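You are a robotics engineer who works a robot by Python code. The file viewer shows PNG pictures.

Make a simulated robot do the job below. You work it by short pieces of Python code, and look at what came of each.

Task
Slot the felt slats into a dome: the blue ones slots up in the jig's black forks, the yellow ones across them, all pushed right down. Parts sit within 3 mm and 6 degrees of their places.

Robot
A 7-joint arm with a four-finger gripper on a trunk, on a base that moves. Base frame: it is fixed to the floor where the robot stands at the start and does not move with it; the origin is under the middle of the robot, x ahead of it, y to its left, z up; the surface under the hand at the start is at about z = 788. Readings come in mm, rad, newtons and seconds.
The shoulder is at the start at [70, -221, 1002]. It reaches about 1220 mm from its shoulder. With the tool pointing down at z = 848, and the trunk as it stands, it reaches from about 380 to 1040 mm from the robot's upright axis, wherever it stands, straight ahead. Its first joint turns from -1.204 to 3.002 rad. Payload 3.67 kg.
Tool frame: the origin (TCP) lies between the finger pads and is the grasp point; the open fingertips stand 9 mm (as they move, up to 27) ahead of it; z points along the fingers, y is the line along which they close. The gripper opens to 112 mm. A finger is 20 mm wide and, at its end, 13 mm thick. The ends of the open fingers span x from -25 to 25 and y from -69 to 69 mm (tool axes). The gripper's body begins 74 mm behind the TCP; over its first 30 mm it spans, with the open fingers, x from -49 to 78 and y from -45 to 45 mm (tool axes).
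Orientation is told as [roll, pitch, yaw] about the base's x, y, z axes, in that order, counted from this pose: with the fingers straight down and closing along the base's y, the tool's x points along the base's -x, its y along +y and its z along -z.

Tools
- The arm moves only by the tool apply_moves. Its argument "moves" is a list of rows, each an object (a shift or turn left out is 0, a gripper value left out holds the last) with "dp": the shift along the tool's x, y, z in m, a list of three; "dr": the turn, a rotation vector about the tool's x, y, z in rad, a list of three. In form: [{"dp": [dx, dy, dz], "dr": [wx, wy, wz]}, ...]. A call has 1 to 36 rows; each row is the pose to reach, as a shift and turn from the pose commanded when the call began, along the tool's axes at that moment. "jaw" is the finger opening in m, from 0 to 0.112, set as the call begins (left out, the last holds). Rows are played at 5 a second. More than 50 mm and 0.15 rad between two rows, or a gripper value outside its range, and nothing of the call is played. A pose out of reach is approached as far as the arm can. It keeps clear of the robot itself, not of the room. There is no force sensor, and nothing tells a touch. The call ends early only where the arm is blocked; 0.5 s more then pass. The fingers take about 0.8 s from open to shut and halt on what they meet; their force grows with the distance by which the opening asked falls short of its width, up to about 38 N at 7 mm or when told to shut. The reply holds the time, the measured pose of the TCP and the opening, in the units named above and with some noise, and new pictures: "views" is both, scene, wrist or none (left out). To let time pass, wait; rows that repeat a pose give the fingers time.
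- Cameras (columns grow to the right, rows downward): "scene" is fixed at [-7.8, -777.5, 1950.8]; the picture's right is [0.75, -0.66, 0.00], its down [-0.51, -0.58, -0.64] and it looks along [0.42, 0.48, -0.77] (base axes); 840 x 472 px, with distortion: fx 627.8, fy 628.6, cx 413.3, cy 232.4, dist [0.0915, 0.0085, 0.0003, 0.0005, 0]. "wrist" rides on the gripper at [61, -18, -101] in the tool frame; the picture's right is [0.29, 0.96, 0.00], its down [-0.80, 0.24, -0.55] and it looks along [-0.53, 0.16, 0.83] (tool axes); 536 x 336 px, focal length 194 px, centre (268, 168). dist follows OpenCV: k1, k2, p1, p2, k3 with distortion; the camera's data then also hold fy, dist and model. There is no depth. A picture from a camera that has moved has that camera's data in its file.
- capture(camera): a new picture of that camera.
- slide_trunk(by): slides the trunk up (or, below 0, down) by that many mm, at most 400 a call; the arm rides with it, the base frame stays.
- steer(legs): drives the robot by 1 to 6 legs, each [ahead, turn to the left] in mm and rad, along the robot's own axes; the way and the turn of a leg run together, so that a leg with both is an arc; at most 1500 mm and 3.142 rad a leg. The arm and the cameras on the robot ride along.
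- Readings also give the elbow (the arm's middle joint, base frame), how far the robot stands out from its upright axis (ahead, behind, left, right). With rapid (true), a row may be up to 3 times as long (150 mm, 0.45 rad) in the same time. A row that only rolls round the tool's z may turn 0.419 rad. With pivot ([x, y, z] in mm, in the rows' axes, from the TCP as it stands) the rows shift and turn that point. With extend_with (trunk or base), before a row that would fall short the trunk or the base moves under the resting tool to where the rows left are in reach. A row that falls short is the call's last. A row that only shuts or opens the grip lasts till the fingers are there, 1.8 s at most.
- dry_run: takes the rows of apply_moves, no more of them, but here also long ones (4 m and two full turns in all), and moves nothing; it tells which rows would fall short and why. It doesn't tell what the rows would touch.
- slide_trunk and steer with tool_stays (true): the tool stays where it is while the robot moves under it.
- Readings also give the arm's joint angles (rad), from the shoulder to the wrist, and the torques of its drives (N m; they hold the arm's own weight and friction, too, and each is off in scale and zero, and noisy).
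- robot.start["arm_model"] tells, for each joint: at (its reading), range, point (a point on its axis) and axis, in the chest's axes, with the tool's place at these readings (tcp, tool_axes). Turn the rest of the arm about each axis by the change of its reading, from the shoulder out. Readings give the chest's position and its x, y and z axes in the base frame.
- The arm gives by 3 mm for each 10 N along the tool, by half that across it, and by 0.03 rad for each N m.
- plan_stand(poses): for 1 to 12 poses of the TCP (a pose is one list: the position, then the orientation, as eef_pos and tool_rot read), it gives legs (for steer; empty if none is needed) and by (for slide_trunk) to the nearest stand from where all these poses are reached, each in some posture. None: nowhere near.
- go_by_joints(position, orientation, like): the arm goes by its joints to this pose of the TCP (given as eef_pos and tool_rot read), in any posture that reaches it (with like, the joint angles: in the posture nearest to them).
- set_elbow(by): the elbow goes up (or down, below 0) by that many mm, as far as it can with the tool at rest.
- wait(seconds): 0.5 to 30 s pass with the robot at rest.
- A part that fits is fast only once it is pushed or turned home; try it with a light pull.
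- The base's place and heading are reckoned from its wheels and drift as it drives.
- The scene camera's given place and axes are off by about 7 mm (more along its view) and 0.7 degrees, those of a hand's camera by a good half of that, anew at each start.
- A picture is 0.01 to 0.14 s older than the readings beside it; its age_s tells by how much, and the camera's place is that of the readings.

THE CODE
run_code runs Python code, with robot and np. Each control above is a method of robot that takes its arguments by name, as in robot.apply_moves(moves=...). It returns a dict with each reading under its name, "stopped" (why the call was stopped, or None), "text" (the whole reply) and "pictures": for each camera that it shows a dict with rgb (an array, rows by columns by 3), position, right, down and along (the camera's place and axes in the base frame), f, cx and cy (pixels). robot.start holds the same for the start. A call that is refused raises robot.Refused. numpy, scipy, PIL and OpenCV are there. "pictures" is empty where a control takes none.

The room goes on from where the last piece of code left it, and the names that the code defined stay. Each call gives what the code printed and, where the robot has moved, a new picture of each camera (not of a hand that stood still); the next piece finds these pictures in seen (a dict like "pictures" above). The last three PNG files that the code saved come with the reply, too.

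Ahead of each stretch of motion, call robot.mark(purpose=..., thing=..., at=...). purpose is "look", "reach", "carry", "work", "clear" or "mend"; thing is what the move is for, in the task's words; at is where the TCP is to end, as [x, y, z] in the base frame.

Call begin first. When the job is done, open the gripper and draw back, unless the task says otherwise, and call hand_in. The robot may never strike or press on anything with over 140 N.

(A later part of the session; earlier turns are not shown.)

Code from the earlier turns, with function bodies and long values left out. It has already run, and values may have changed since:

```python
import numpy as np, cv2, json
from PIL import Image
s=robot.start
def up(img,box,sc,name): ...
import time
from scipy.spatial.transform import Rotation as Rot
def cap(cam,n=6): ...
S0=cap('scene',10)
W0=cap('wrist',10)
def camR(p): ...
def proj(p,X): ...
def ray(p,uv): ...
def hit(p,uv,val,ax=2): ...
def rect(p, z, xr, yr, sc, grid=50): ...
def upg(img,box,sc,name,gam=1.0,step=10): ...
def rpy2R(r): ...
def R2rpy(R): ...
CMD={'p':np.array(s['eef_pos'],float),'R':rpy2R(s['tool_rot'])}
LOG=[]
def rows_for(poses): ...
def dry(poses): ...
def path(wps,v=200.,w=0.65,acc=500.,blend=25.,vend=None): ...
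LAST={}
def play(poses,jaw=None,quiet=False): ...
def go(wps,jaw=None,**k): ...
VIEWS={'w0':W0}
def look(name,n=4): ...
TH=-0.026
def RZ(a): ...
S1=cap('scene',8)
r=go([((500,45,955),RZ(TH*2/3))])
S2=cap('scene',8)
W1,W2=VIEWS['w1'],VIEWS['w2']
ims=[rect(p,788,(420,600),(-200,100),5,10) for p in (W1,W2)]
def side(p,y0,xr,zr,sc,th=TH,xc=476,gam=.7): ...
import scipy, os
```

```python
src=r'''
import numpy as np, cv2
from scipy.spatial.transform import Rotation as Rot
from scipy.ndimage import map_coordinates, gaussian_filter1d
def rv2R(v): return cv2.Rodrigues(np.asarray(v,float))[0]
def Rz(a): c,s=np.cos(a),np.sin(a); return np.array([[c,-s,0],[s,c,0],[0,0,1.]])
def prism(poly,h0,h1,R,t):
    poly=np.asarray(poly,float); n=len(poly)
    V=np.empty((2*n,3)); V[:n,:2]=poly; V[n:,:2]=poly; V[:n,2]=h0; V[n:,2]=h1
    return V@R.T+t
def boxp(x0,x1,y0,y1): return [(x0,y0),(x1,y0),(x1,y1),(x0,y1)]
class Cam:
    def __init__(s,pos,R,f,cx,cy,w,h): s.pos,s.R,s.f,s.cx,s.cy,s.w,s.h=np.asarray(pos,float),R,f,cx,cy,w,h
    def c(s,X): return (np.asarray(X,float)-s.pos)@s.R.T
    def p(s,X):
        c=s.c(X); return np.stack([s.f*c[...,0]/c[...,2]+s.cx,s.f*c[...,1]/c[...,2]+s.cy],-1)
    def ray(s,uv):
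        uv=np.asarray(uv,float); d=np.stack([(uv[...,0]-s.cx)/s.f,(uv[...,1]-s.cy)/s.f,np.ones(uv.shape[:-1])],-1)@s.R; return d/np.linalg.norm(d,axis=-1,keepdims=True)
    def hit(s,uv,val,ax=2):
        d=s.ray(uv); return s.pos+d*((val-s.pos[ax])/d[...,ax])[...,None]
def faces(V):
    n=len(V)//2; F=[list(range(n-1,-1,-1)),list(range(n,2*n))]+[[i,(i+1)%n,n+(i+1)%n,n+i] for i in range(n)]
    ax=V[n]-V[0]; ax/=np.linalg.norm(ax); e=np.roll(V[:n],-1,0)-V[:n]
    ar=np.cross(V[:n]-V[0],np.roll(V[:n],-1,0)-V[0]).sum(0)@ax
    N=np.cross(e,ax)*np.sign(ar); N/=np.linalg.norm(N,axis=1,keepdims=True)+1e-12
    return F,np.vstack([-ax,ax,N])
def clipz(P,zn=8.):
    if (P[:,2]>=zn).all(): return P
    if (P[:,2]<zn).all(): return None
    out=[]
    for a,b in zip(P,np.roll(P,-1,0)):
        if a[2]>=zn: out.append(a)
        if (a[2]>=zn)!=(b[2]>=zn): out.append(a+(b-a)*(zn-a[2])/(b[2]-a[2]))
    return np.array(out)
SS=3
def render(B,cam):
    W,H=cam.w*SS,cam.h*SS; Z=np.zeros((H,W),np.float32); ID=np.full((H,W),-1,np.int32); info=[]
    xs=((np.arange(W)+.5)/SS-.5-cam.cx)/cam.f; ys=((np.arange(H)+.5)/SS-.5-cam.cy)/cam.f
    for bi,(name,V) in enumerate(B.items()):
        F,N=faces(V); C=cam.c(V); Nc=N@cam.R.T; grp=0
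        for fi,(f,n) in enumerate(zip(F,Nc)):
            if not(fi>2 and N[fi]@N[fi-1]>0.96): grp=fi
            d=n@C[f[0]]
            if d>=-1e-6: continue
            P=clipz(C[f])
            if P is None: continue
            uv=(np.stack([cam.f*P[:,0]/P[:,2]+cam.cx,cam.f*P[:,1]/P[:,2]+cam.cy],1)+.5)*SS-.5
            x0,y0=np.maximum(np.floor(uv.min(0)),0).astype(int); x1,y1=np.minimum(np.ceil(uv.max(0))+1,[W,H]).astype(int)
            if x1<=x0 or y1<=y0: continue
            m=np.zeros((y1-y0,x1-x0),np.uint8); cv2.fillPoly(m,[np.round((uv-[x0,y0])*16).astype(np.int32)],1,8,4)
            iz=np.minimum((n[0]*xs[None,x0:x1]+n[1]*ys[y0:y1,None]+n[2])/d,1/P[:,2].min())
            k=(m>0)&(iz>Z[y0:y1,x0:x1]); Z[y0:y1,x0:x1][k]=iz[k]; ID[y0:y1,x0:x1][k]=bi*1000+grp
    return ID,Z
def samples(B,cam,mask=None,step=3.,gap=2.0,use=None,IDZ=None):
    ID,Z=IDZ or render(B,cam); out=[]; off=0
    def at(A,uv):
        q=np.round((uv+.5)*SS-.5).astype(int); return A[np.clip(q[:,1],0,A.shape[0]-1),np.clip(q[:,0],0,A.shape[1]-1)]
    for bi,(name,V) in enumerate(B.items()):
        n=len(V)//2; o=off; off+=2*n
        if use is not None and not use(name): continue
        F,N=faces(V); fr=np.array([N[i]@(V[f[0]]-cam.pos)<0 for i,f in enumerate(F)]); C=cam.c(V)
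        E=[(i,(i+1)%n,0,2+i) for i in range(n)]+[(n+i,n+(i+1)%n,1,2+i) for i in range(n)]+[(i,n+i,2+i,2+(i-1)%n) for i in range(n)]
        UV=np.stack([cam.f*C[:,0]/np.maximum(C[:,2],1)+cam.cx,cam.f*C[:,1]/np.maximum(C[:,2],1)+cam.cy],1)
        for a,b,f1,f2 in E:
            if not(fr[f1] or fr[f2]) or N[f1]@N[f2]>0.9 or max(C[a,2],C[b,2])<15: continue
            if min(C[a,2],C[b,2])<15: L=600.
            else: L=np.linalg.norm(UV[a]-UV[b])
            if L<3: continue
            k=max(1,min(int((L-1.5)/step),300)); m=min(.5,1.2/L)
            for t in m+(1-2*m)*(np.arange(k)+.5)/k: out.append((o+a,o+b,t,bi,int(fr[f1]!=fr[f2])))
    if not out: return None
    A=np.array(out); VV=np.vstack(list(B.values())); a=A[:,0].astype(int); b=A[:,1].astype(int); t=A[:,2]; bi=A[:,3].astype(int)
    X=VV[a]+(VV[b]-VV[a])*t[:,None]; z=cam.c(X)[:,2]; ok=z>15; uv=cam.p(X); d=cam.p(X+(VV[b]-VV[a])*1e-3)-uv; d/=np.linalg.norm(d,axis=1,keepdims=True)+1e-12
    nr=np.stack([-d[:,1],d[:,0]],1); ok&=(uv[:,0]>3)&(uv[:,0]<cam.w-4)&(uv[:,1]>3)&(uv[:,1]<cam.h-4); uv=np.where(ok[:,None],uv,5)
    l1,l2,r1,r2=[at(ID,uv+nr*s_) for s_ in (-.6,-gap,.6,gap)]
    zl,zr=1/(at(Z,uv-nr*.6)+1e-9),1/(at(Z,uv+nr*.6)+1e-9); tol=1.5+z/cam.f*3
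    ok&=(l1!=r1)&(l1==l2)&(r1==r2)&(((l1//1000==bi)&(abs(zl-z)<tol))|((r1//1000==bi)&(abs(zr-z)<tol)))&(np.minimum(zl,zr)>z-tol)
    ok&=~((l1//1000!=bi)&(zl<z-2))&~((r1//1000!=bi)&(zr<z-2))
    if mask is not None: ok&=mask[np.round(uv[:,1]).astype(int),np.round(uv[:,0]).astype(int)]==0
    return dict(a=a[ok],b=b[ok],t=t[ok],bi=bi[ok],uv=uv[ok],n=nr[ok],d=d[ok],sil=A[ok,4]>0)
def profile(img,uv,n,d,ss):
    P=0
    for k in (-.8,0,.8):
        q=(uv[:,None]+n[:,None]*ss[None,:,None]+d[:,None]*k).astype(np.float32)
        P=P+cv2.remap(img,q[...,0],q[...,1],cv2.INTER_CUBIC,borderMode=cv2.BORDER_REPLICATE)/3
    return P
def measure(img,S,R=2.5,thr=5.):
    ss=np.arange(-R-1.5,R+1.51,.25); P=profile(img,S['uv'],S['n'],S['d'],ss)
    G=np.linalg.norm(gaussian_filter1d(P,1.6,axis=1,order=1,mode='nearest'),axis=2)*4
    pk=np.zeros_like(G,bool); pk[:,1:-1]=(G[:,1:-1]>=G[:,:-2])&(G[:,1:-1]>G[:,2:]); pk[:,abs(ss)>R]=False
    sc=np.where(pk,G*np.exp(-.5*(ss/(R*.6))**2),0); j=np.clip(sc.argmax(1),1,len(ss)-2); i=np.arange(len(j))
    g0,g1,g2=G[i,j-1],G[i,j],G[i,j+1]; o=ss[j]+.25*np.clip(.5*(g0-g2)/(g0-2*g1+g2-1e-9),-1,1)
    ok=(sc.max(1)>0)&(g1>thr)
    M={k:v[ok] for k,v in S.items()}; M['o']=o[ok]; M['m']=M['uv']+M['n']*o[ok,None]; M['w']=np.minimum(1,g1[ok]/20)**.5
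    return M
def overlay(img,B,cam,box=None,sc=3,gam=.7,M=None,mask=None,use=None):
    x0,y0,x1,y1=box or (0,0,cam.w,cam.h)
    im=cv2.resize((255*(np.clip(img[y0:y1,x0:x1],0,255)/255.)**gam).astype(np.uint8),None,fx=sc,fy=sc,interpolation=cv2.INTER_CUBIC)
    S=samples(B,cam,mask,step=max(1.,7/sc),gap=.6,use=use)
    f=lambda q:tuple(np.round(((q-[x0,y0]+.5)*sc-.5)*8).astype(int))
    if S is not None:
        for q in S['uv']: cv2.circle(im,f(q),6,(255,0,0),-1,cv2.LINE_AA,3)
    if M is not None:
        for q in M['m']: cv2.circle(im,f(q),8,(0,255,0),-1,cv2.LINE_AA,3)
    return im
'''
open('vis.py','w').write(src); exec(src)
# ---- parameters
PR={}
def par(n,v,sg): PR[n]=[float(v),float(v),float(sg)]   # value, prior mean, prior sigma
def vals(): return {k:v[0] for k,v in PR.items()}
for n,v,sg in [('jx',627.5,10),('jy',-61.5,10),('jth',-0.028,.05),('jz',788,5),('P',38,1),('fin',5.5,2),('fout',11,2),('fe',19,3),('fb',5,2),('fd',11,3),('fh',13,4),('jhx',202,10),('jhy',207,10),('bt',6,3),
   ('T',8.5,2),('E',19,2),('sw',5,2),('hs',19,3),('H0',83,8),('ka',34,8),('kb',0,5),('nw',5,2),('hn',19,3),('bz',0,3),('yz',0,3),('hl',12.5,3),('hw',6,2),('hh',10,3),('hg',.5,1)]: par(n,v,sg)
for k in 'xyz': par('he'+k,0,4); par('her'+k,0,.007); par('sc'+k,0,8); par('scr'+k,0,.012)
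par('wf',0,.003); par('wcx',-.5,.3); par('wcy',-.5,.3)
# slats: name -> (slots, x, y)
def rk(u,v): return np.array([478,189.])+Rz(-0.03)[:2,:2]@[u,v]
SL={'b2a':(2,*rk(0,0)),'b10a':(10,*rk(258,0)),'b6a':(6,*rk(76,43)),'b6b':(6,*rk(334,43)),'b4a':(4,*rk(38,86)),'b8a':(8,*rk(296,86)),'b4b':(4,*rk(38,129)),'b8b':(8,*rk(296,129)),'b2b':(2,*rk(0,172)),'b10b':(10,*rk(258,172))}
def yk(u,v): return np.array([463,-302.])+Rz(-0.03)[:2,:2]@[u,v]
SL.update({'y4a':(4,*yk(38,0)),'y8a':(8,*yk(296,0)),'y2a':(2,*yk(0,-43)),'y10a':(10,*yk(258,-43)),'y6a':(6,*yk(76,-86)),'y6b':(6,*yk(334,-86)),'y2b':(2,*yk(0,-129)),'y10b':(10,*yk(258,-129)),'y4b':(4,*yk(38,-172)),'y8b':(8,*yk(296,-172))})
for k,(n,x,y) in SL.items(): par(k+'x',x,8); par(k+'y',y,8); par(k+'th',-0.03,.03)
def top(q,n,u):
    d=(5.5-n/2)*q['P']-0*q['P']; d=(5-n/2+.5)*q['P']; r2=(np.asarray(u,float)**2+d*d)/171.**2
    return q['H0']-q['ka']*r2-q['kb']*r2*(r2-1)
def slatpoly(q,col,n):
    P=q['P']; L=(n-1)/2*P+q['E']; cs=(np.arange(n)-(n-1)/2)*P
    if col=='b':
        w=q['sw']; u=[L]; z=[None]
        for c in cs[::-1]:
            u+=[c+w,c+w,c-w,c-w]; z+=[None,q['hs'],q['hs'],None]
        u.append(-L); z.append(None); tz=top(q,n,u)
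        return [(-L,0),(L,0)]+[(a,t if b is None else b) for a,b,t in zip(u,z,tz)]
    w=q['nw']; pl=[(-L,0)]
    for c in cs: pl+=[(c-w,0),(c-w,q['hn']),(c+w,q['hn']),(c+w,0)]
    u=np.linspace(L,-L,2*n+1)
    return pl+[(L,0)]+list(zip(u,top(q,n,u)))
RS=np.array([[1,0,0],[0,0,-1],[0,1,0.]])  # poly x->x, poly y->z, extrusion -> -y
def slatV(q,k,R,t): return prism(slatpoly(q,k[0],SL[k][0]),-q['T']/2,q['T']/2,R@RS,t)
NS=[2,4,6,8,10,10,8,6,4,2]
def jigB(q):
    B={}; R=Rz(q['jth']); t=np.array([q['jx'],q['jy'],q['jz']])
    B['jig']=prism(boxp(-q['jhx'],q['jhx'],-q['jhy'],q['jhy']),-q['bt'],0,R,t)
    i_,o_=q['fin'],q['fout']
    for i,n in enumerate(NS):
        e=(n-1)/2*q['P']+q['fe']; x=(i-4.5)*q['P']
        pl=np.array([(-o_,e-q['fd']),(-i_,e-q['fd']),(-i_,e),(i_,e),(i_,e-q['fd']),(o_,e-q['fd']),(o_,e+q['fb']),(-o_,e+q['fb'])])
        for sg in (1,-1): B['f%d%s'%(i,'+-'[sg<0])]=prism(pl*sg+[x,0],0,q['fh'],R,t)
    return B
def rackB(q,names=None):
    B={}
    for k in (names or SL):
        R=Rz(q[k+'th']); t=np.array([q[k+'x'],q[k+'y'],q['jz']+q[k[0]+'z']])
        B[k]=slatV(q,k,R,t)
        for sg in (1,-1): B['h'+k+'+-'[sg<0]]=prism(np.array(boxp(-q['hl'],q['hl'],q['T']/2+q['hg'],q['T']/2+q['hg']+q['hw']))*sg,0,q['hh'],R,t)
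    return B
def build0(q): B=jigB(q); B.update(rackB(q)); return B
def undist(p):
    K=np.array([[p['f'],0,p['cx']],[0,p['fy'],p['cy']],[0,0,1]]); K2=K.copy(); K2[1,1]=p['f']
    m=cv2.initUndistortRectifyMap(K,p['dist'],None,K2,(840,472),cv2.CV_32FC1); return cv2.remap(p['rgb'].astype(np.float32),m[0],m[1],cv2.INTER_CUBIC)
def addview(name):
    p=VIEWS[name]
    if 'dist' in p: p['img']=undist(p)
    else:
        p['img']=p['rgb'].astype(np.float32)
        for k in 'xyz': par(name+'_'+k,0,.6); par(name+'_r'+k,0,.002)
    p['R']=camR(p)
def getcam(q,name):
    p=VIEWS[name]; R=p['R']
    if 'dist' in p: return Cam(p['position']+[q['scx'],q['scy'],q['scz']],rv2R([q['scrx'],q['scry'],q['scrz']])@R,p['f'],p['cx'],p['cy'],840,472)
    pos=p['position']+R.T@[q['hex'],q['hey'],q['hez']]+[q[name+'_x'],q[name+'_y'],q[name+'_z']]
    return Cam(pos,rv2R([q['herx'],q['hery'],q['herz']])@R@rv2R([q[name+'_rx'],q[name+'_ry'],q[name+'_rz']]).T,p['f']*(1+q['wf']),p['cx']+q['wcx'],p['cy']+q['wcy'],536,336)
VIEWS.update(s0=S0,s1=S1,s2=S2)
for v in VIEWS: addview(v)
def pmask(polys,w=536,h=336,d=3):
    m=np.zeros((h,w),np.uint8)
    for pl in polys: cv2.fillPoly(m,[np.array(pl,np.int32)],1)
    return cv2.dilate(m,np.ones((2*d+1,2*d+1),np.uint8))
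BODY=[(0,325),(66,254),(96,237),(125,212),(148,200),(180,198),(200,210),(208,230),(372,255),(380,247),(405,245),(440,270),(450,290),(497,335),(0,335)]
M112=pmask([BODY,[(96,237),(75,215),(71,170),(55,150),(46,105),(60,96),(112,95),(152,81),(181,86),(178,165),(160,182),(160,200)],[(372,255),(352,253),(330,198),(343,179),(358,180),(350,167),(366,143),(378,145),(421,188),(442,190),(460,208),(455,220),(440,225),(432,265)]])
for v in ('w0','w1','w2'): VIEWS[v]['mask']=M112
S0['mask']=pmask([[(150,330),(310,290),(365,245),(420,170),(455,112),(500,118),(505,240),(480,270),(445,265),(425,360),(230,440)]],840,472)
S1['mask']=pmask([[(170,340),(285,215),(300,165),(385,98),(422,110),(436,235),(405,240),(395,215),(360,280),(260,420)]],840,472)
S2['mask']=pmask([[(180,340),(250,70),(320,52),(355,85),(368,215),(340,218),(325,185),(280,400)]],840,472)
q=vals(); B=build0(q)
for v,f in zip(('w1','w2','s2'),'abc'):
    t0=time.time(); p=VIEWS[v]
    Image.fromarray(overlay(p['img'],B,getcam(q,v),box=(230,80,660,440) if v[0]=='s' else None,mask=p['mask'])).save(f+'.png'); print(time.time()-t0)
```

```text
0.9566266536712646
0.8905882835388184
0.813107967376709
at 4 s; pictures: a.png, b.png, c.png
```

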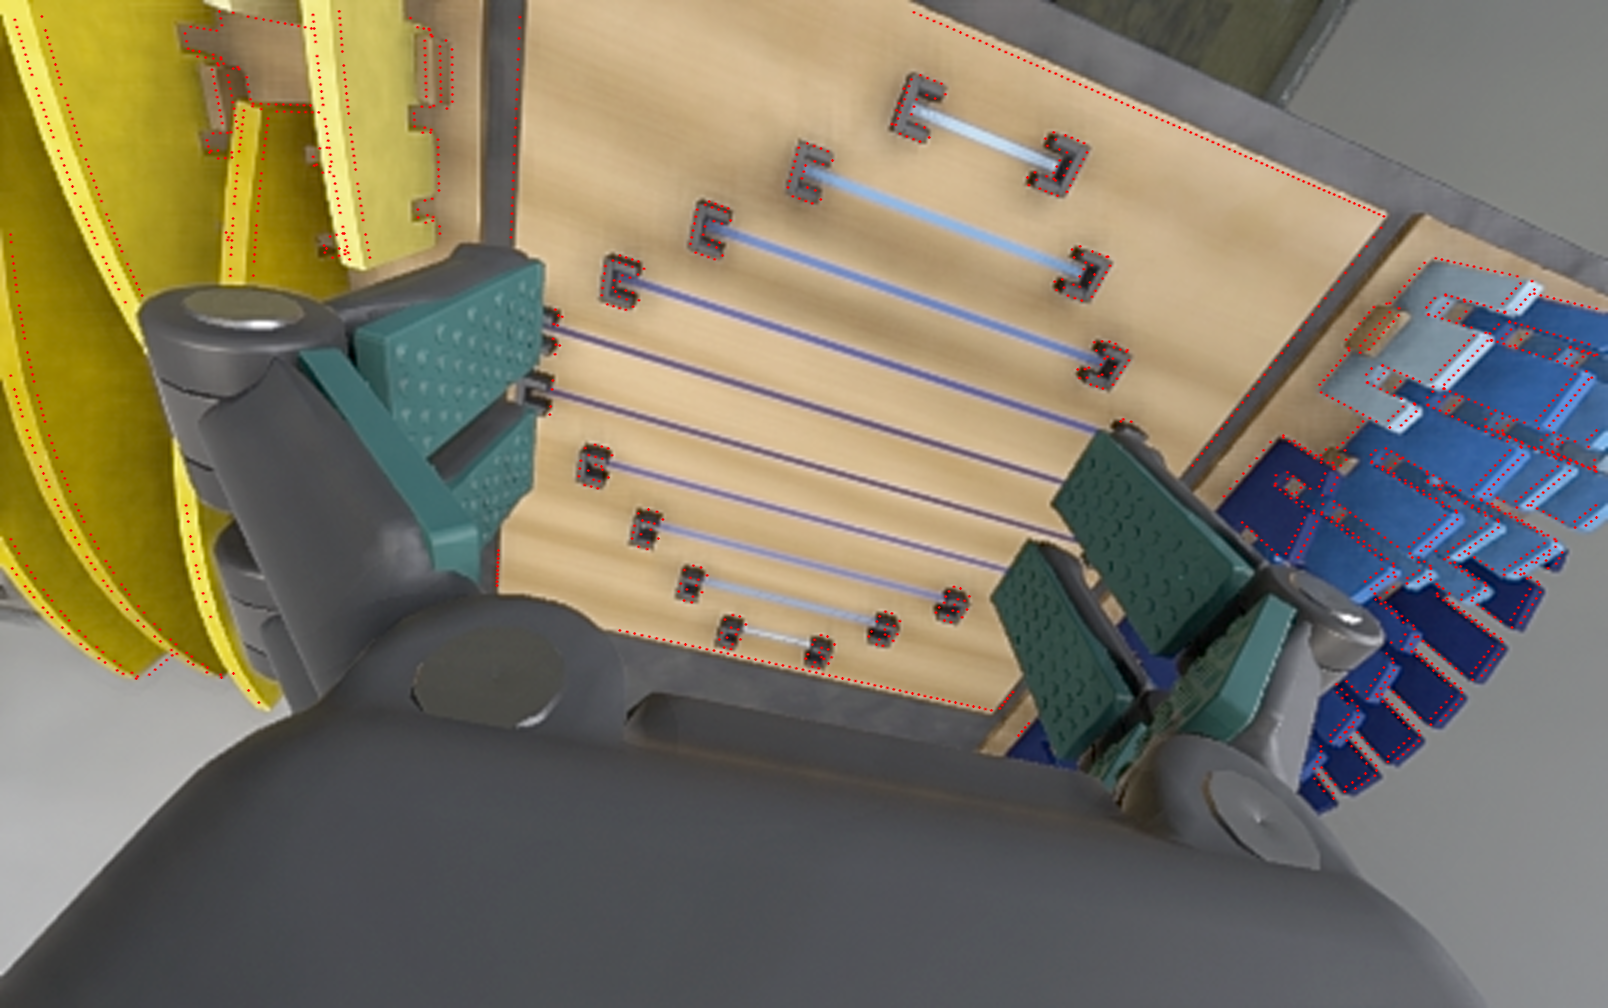

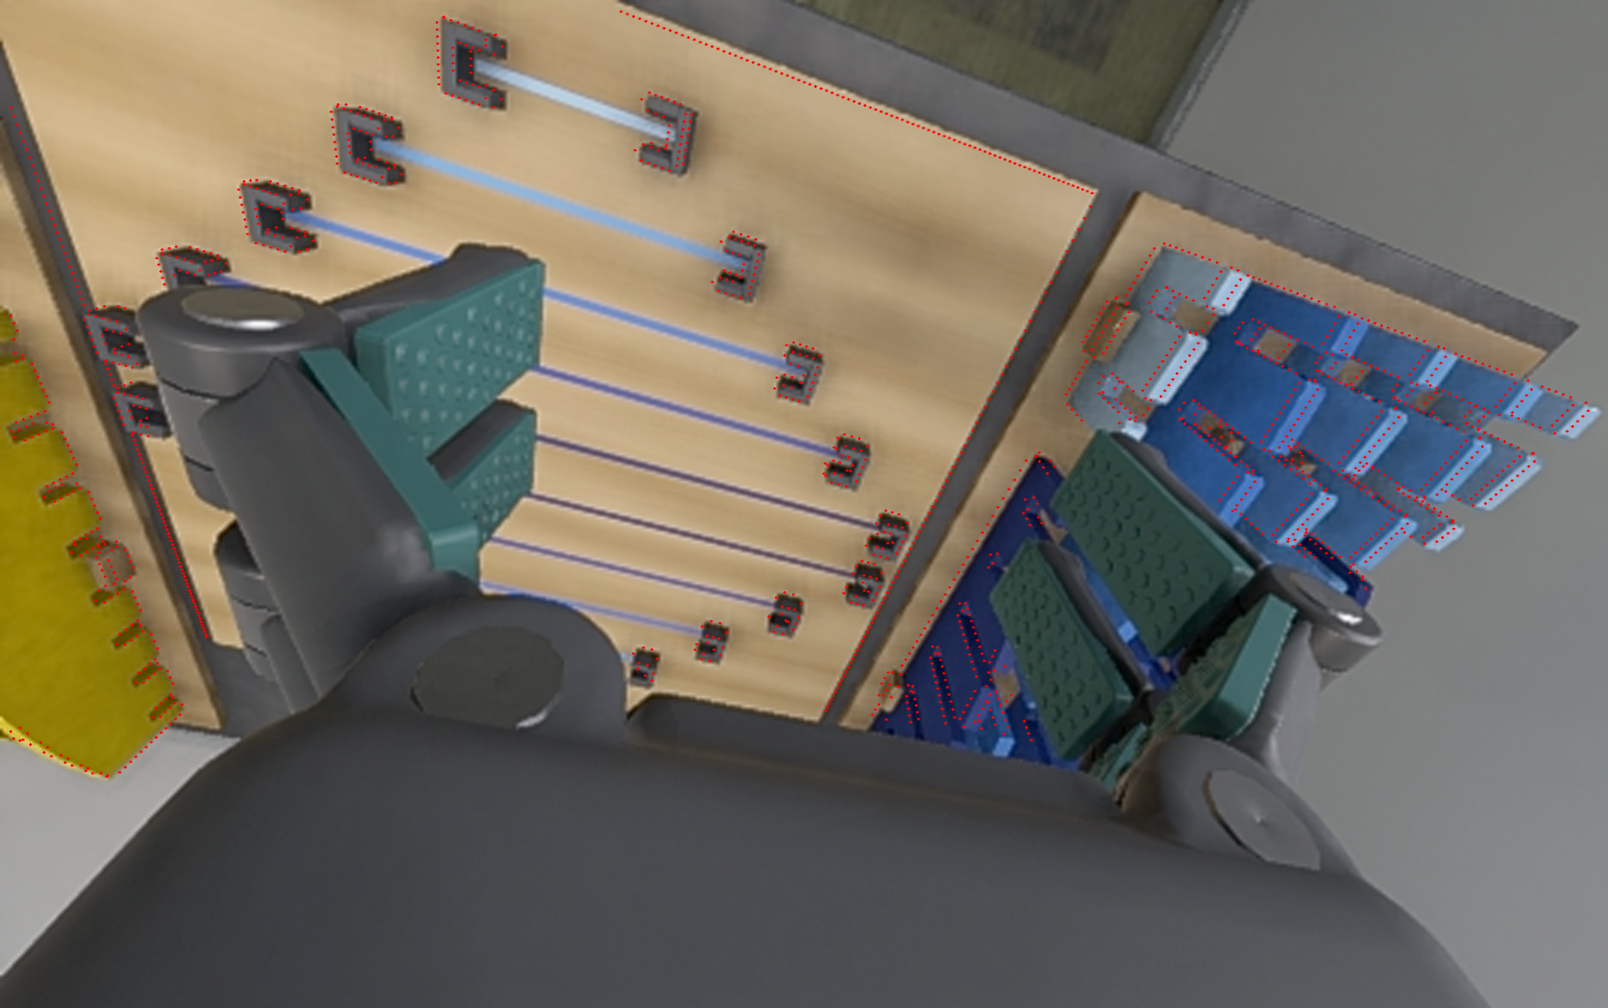

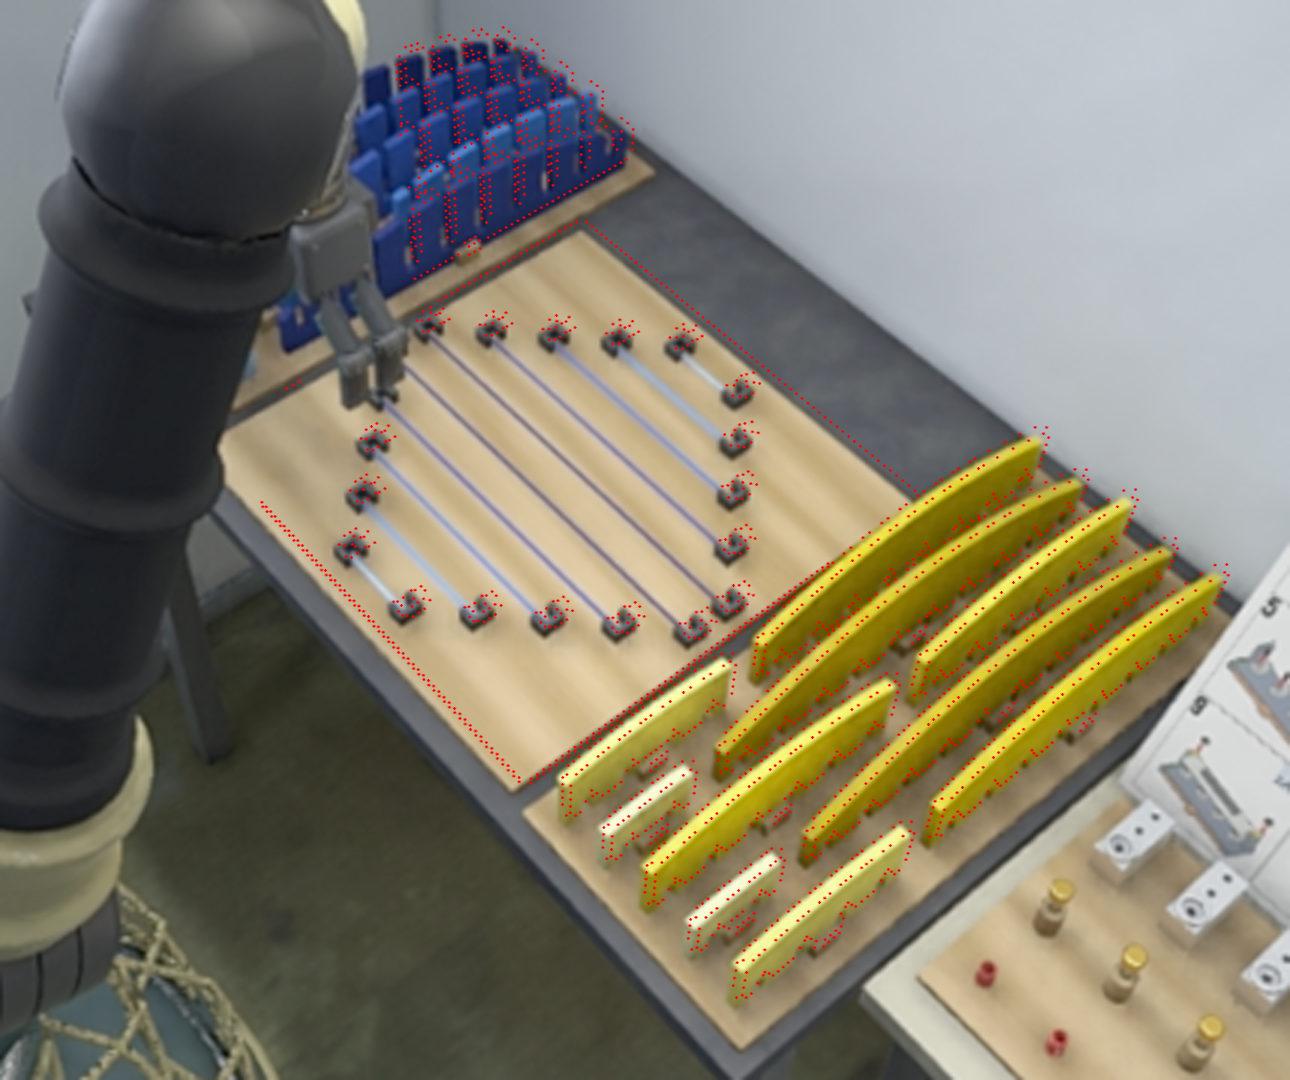

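```python
def linesX(q):
    R=Rz(q['jth']); t=np.array([q['jx'],q['jy'],q['jz']+.2]); out=[]
    for i,n in enumerate(NS):
        e=(n-1)/2*q['P']+5; out+=[[(i-4.5)*q['P'],-e,0],[(i-4.5)*q['P'],e,0]]
    return np.array(out)@R.T+t
def ridges(img,q,B,cam,mask,IDZ):
    if 'jig' not in B: return None
    LX=linesX(q); ID=IDZ[0]; jid=list(B).index('jig')*1000+1
    a=np.concatenate([[2*i]*(n*5) for i,n in enumerate(NS)]); t=np.concatenate([(np.arange(n*5)+.5)/(n*5) for n in NS])
    X=LX[a]+(LX[a+1]-LX[a])*t[:,None]; z=cam.c(X)[:,2]; uv=cam.p(X); d=cam.p(X+(LX[a+1]-LX[a])*1e-3)-uv; d/=np.linalg.norm(d,axis=1,keepdims=True); n=np.stack([-d[:,1],d[:,0]],1)
    hw=abs(((cam.p(X+Rz(q['jth'])@[2.4,0,0])-uv)*n).sum(1))+2.5
    ok=(z>20)&(uv[:,0]>hw+1)&(uv[:,0]<cam.w-2-hw)&(uv[:,1]>hw+1)&(uv[:,1]<cam.h-2-hw)
    for k in (-1.15,-.5,0,.5,1.15):
        w=uv+n*(hw*k)[:,None]; g=np.round((w+.5)*SS-.5).astype(int); ok&=ID[np.clip(g[:,1],0,ID.shape[0]-1),np.clip(g[:,0],0,ID.shape[1]-1)]==jid
        if mask is not None: g=np.round(w).astype(int); ok&=mask[np.clip(g[:,1],0,cam.h-1),np.clip(g[:,0],0,cam.w-1)]==0
    if ok.sum()==0: return None
    a,t,uv,d,n,hw=a[ok],t[ok],uv[ok],d[ok],n[ok],hw[ok]; ss=np.arange(-12,12.01,.25); P=profile(img,uv,n,d,ss)
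    C=(P[...,2]-P[...,0])/(P.sum(-1)+30); o=np.zeros(len(a))
    for it in range(3):
        win=abs(ss[None]-o[:,None])<=hw[:,None]; Cm=np.where(win,C,np.nan); lo,hi=np.nanmin(Cm,1),np.nanmax(Cm,1)
        Wt=np.where(win,np.maximum(C-(lo+.35*(hi-lo))[:,None],0),0); o=np.clip((Wt*ss).sum(1)/(Wt.sum(1)+1e-9),-5,5)
    ok=hi-lo>.06
    return dict(a=a[ok],b=a[ok]+1,t=t[ok],m=(uv+n*o[:,None])[ok],n=n[ok],w=np.full(ok.sum(),1.3),o=o[ok])
def fit(views,free,Rs=(3,2.5,2,1.5),use=None,verbose=True,sig=.5,inner=2,step=3.):
    """views: list of (name, build)"""
    free=list(dict.fromkeys(free)); mu=np.array([PR[k][1] for k in free]); sg=np.array([PR[k][2] for k in free])
    for R in Rs:
        q=vals(); D=[]
        for v,bf in views:
            p=VIEWS[v]; B=bf(q); cam=getcam(q,v); IDZ=render(B,cam); S=samples(B,cam,p.get('mask'),step=step,use=use,IDZ=IDZ)
            M=measure(p['img'],S,R); L=ridges(p['img'],q,B,cam,p.get('mask'),IDZ) if (use is None or use('lines')) else None
            M['names']=list(B); p['M']=M; p['L']=L; D.append((v,bf,M,L))
        def res(x,split=False):
            qq=dict(q); qq.update(zip(free,x)); out=[]; cache={}; LX=linesX(qq)
            for v,bf,M,L in D:
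                if bf not in cache: cache[bf]=np.vstack(list(bf(qq).values()))
                cam=getcam(qq,v); r=[]
                for m,VV in ((M,cache[bf]),(L,LX)):
                    if m is None: continue
                    X=VV[m['a']]+(VV[m['b']]-VV[m['a']])*m['t'][:,None]; r.append(((cam.p(X)-m['m'])*m['n']).sum(1)*m['w']*VIEWS[v].get('wt',1))
                out.append(np.concatenate(r))
            return out if split else np.concatenate(out)
        x=np.array([q[k] for k in free]); r=res(x); J=np.empty((len(r),len(x)))
        for i in range(len(x)):
            x2=x.copy(); x2[i]+=sg[i]*1e-3; J[:,i]=(res(x2)-r)/1e-3
        c=max(.3,R*.25)
        for it in range(8):
            w=1/(1+(r/c)**2)/sig**2; H=J.T@(J*w[:,None])+np.eye(len(x)); dx=-np.linalg.solve(H,J.T@(w*r)+(x-mu)/sg); x=x+dx*sg; r=res(x)
        for k,v in zip(free,x): PR[k][0]=float(v)
    sd=dict(zip(free,np.sqrt(np.diag(np.linalg.inv(H)))*sg)); rs=res(x,True)
    for (v,bf,M,L),r in zip(D,rs): M['r']=r[:len(M['a'])]
    if verbose: print('fit',[(v,len(r),round(float(np.median(abs(r))),2)) for (v,*_),r in zip(D,rs)])
    return sd
def show(keys,sd=None): print('  '.join('%s=%.4g'%(k,PR[k][0]) + ('(%.1g)'%sd[k] if sd and k in sd else '') if abs(PR[k][0])<10 else '%s=%.2f'%(k,PR[k][0])+('(%.1g)'%sd[k] if sd and k in sd else '') for k in keys))
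def vp(v): return [v+'_'+k for k in ('x','y','z','rx','ry','rz')]
JIG=['jx','jy','jth','jz','P','fin','fout','fe','fb','fd','fh','jhx','jhy','bt']; SHP=['T','E','sw','hs','H0','ka','kb','nw','hn','bz','yz','hl','hw','hh','hg']
HE=['hex','hey','hez','herx','hery','herz']; SC=['scx','scy','scz','scrx','scry','scrz']
def sp(k): return [k+'x',k+'y',k+'th']
PR['jhx'][0]=206; PR['scx'][0]=8; PR['scy'][0]=2
t0=time.time()
WV=[(v,build0) for v in ('w0','w1','w2')]
sd=fit(WV,JIG+HE+sum([vp(v) for v,_ in WV],[]),Rs=(4,3,2,2),use=lambda n:n[0] in 'jfl'); show(JIG+HE,sd)
for v,_ in WV: show(vp(v))
sd=fit([('s2',build0),('s1',build0)],SC,Rs=(4,3,2,2),use=lambda n:n[0] in 'jfl'); show(SC,sd); print(time.time()-t0)
q=vals(); B=build0(q)
for v,f in zip(('w1','w2','s2'),'abc'):
    p=VIEWS[v]
    Image.fromarray(overlay(p['img'],B,getcam(q,v),box=(230,80,660,440) if v[0]=='s' else None,mask=p['mask'])).save(f+'.png')
```

```text
fit [('w0', 689, 0.06), ('w1', 638, 0.05), ('w2', 617, 0.07)]
jx=628.12(4)  jy=-61.82(4)  jth=-0.03062(0.003)  jz=787.03(3)  P=38.15(0.1)  fin=5.087(0.08)  fout=10.93(0.06)  fe=19.77(0.1)  fb=4.914(0.1)  fd=11.53(0.1)  fh=13.54(0.1)  jhx=205.43(0.5)  jhy=205.30(0.5)  bt=3.218(2)  hex=0.1918(4)  hey=0.3617(4)  hez=-0.4284(3)  herx=-0.0024(0.001)  hery=0.001106(0.002)  herz=0.00203(0.002)
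w0_x=-0.3154  w0_y=-0.1181  w0_z=0.8509  w0_rx=0.0008877  w0_ry=0.0007187  w0_rz=0.0008712
w1_x=0.4774  w1_y=0.6102  w1_z=-0.2834  w1_rx=-0.0002262  w1_ry=-0.0003283  w1_rz=0.0001914
w2_x=-0.1642  w2_y=-0.491  w2_z=-0.5535  w2_rx=-0.0008819  w2_ry=-0.0002377  w2_rz=-0.0009761
fit [('s2', 567, 0.07), ('s1', 350, 0.08)]
scx=-8.447(1)  scy=-10.90(1)  scz=2.573(2)  scrx=-0.01057(0.001)  scry=-0.003157(0.001)  scrz=0.003458(0.0007)
6.129248380661011
at 4 s; pictures: a.png, b.png, c.png
```

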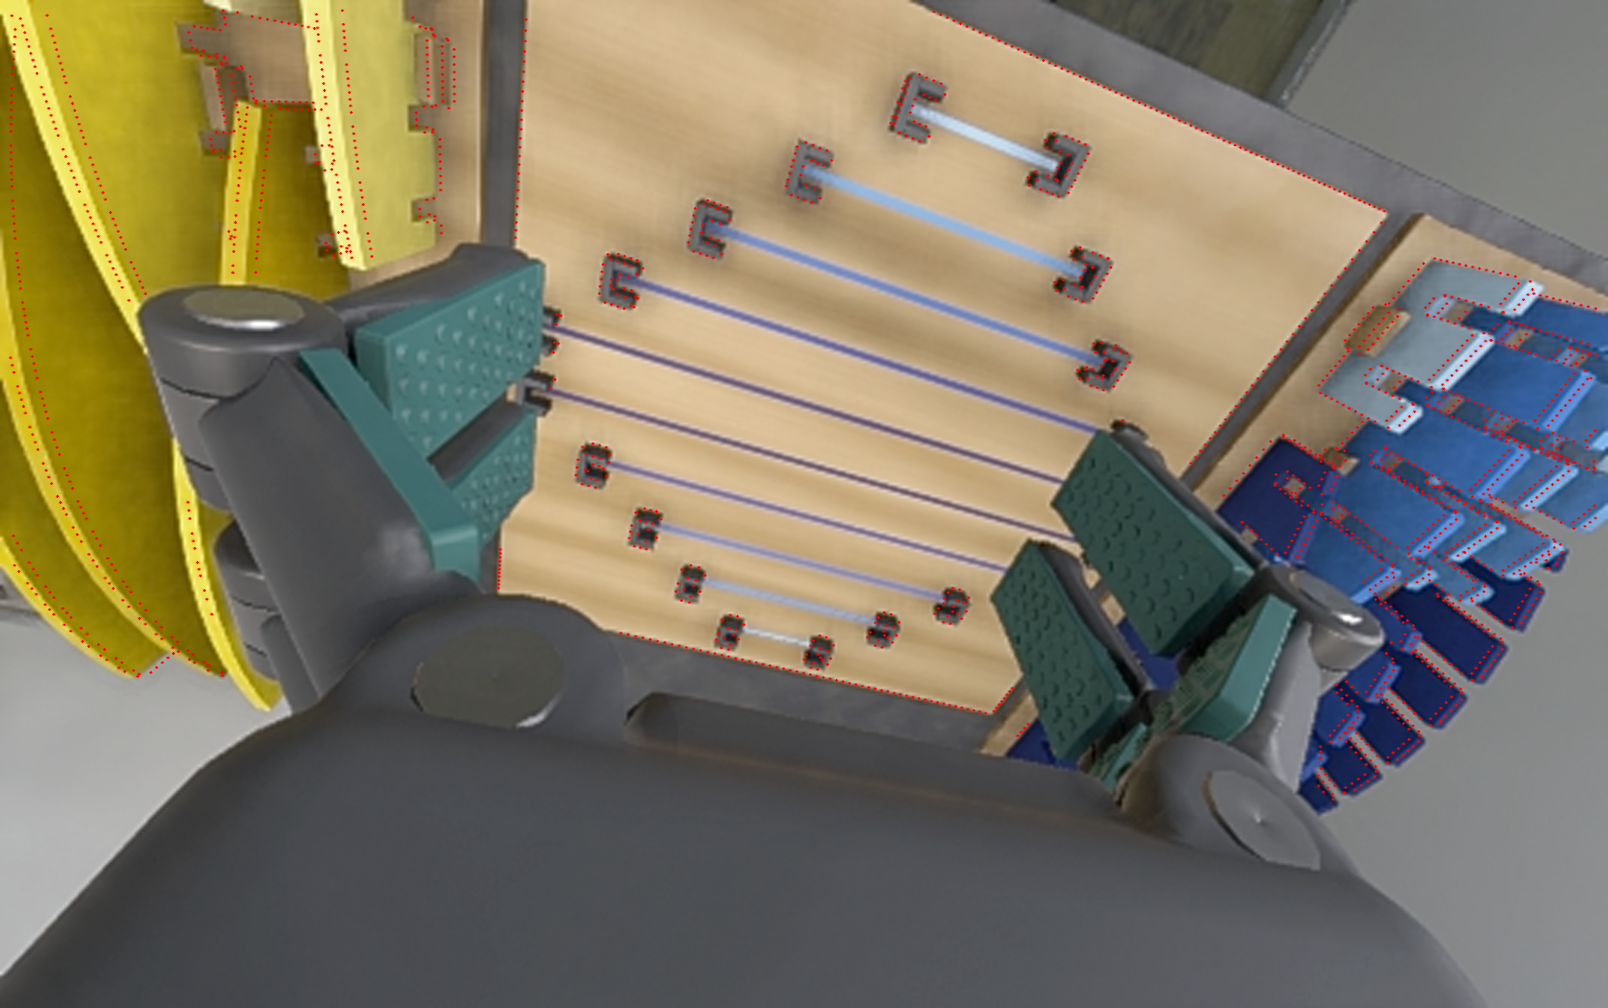

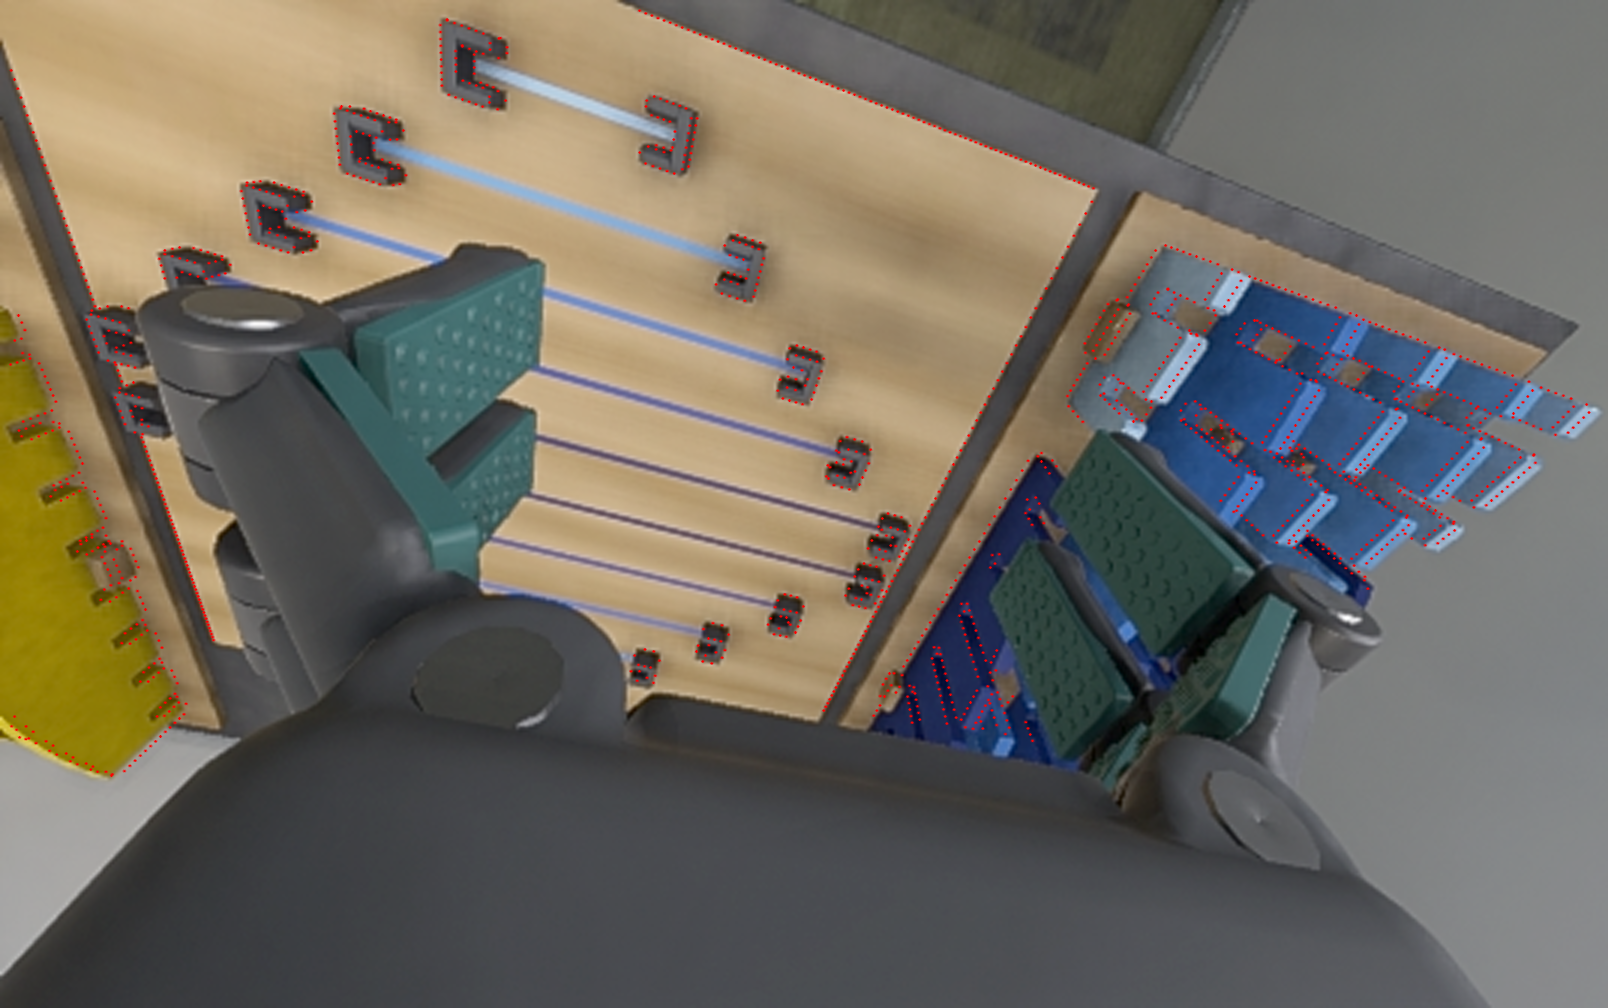

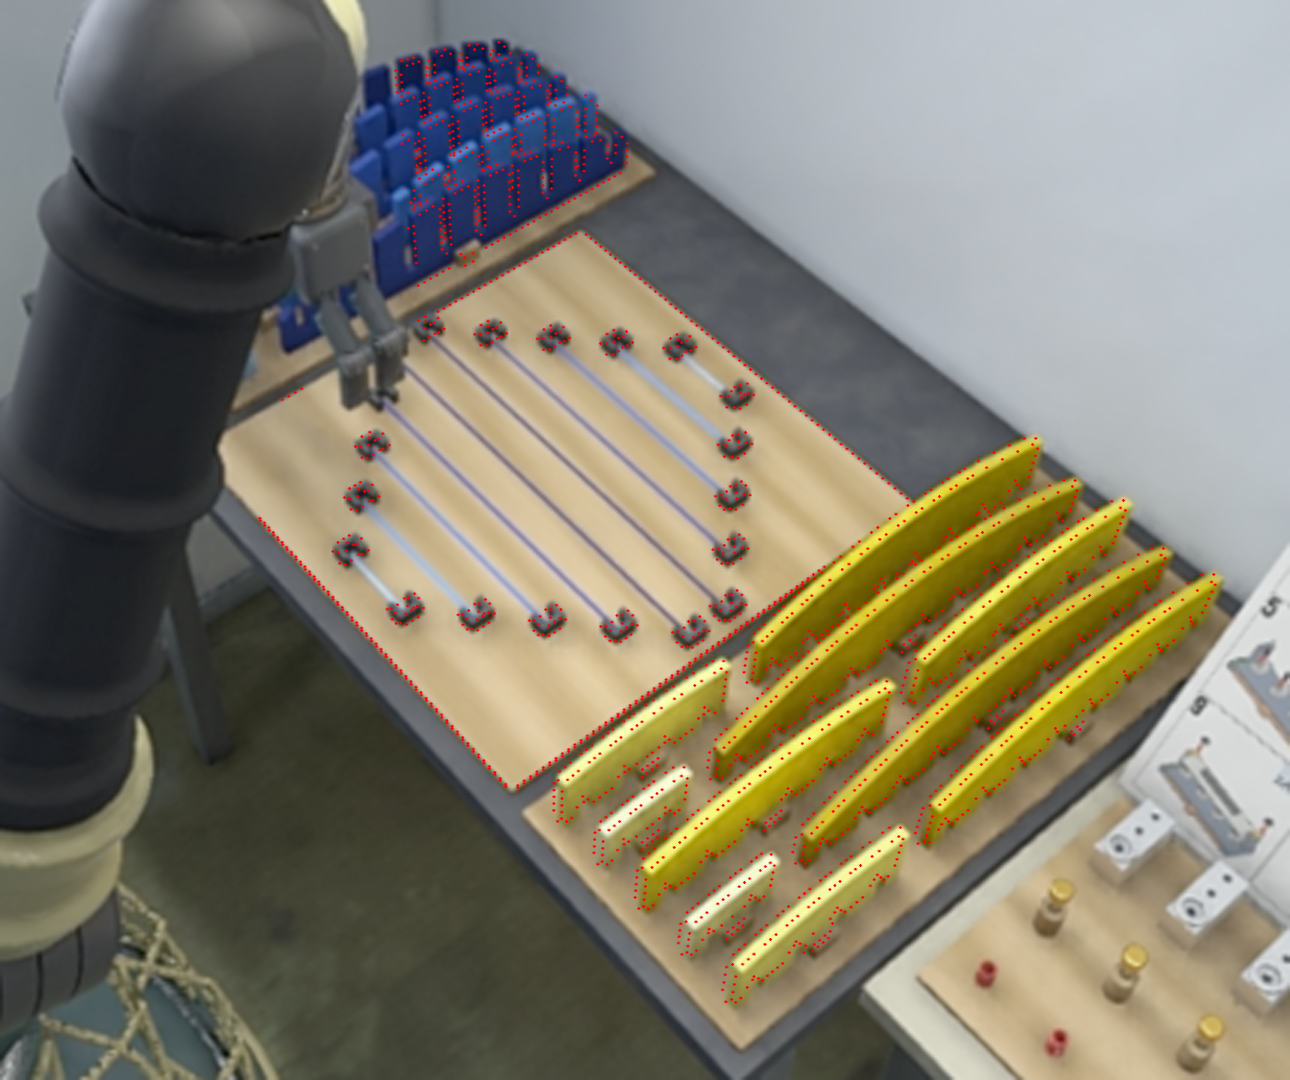

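```python
for k in SL:
    if k[0]=='y': PR[k+'x'][0]+=3; PR[k+'y'][0]-=4.5
    else: PR[k+'y'][0]+=1.5; PR[k+'x'][0]+=0.5
PR['bz'][0]=PR['yz'][0]=1
ALLS=sum([sp(k) for k in SL],[])
AV=WV+[('s0',build0),('s2',build0)]
t0=time.time()
sd=fit(AV,SHP+ALLS,Rs=(3,3,2.5,2),use=lambda n:n[0] in 'byh')
sd=fit(AV,SHP+ALLS+JIG+HE+SC+sum([vp(v) for v,_ in WV],[]),Rs=(2,1.5,1.5)); show(JIG+HE,sd); show(SHP,sd)
for k in SL: show(sp(k),sd)
print(time.time()-t0)
q=vals(); B=build0(q)
Image.fromarray(overlay(W2['img'],B,getcam(q,'w2'),box=(330,60,536,240),sc=7,mask=M112)).save('a.png')
Image.fromarray(overlay(W1['img'],B,getcam(q,'w1'),box=(0,0,180,140),sc=7,mask=M112)).save('b.png')
Image.fromarray(overlay(S0['img'],B,getcam(q,'s0'),box=(235,85,455,235),sc=7,mask=S0['mask'])).save('c.png')
```

```text
fit [('w0', 810, 0.13), ('w1', 814, 0.12), ('w2', 601, 0.11), ('s0', 1173, 0.12), ('s2', 949, 0.13)]
fit [('w0', 1513, 0.09), ('w1', 1455, 0.08), ('w2', 1217, 0.08), ('s0', 1373, 0.1), ('s2', 1552, 0.1)]
jx=627.91(2)  jy=-61.14(2)  jth=-0.03081(0.002)  jz=786.83(3)  P=38.06(0.08)  fin=5.142(0.08)  fout=10.86(0.06)  fe=19.72(0.1)  fb=4.827(0.1)  fd=11.45(0.1)  fh=13.65(0.1)  jhx=205.05(0.4)  jhy=204.95(0.4)  bt=1.459(0.4)  hex=1.173(2)  hey=0.2238(2)  hez=0.3898(3)  herx=-0.002494(0.001)  hery=0.001574(0.002)  herz=0.002109(0.002)
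T=9.246(0.05)  E=18.85(0.07)  sw=4.903(0.05)  hs=19.03(0.2)  H0=84.18(0.2)  ka=34.35(0.2)  kb=0.1867(0.3)  nw=5.212(0.09)  hn=20.23(0.2)  bz=0.6073(0.2)  yz=0.9123(0.1)  hl=11.79(0.1)  hw=6.863(0.2)  hh=14.79(0.2)  hg=0.9908(0.2)
b2ax=478.48(2)  b2ay=191.09(2)  b2ath=-0.03393(0.004)
b10ax=736.79(2)  b10ay=183.32(2)  b10ath=-0.03072(0.002)
b6ax=555.82(2)  b6ay=231.84(2)  b6ath=-0.03005(0.003)
b6bx=813.79(2)  b6by=223.69(2)  b6bth=-0.03088(0.004)
b4ax=519.09(2)  b4ay=275.93(2)  b4ath=-0.0308(0.004)
b8ax=777.23(2)  b8ay=267.93(2)  b8ath=-0.03133(0.003)
b4bx=520.49(2)  b4by=318.81(2)  b4bth=-0.03077(0.004)
b8bx=778.51(2)  b8by=310.92(2)  b8bth=-0.03086(0.003)
b2bx=483.63(2)  b2by=362.80(2)  b2bth=-0.03209(0.008)
b10bx=741.08(2)  b10by=354.92(2)  b10bth=-0.02591(0.003)
y4ax=501.15(2)  y4ay=-304.78(2)  y4ath=-0.03008(0.003)
y8ax=759.33(2)  y8ay=-312.77(2)  y8ath=-0.03192(0.002)
y2ax=461.79(2)  y2ay=-346.50(2)  y2ath=-0.03205(0.006)
y10ax=720.09(2)  y10ay=-354.60(2)  y10ath=-0.03117(0.002)
y6ax=536.46(2)  y6ay=-392.03(2)  y6ath=-0.0316(0.002)
y6bx=794.70(2)  y6by=-400.05(2)  y6bth=-0.03099(0.003)
y2bx=458.99(2)  y2by=-432.69(2)  y2bth=-0.02852(0.007)
y10bx=717.39(2)  y10by=-440.71(2)  y10bth=-0.03128(0.002)
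y4bx=495.92(2)  y4by=-476.94(2)  y4bth=-0.03091(0.003)
y8bx=754.11(2)  y8by=-484.91(2)  y8bth=-0.03141(0.002)
13.960026979446411
at 4 s; pictures: a.png, b.png, c.png
```

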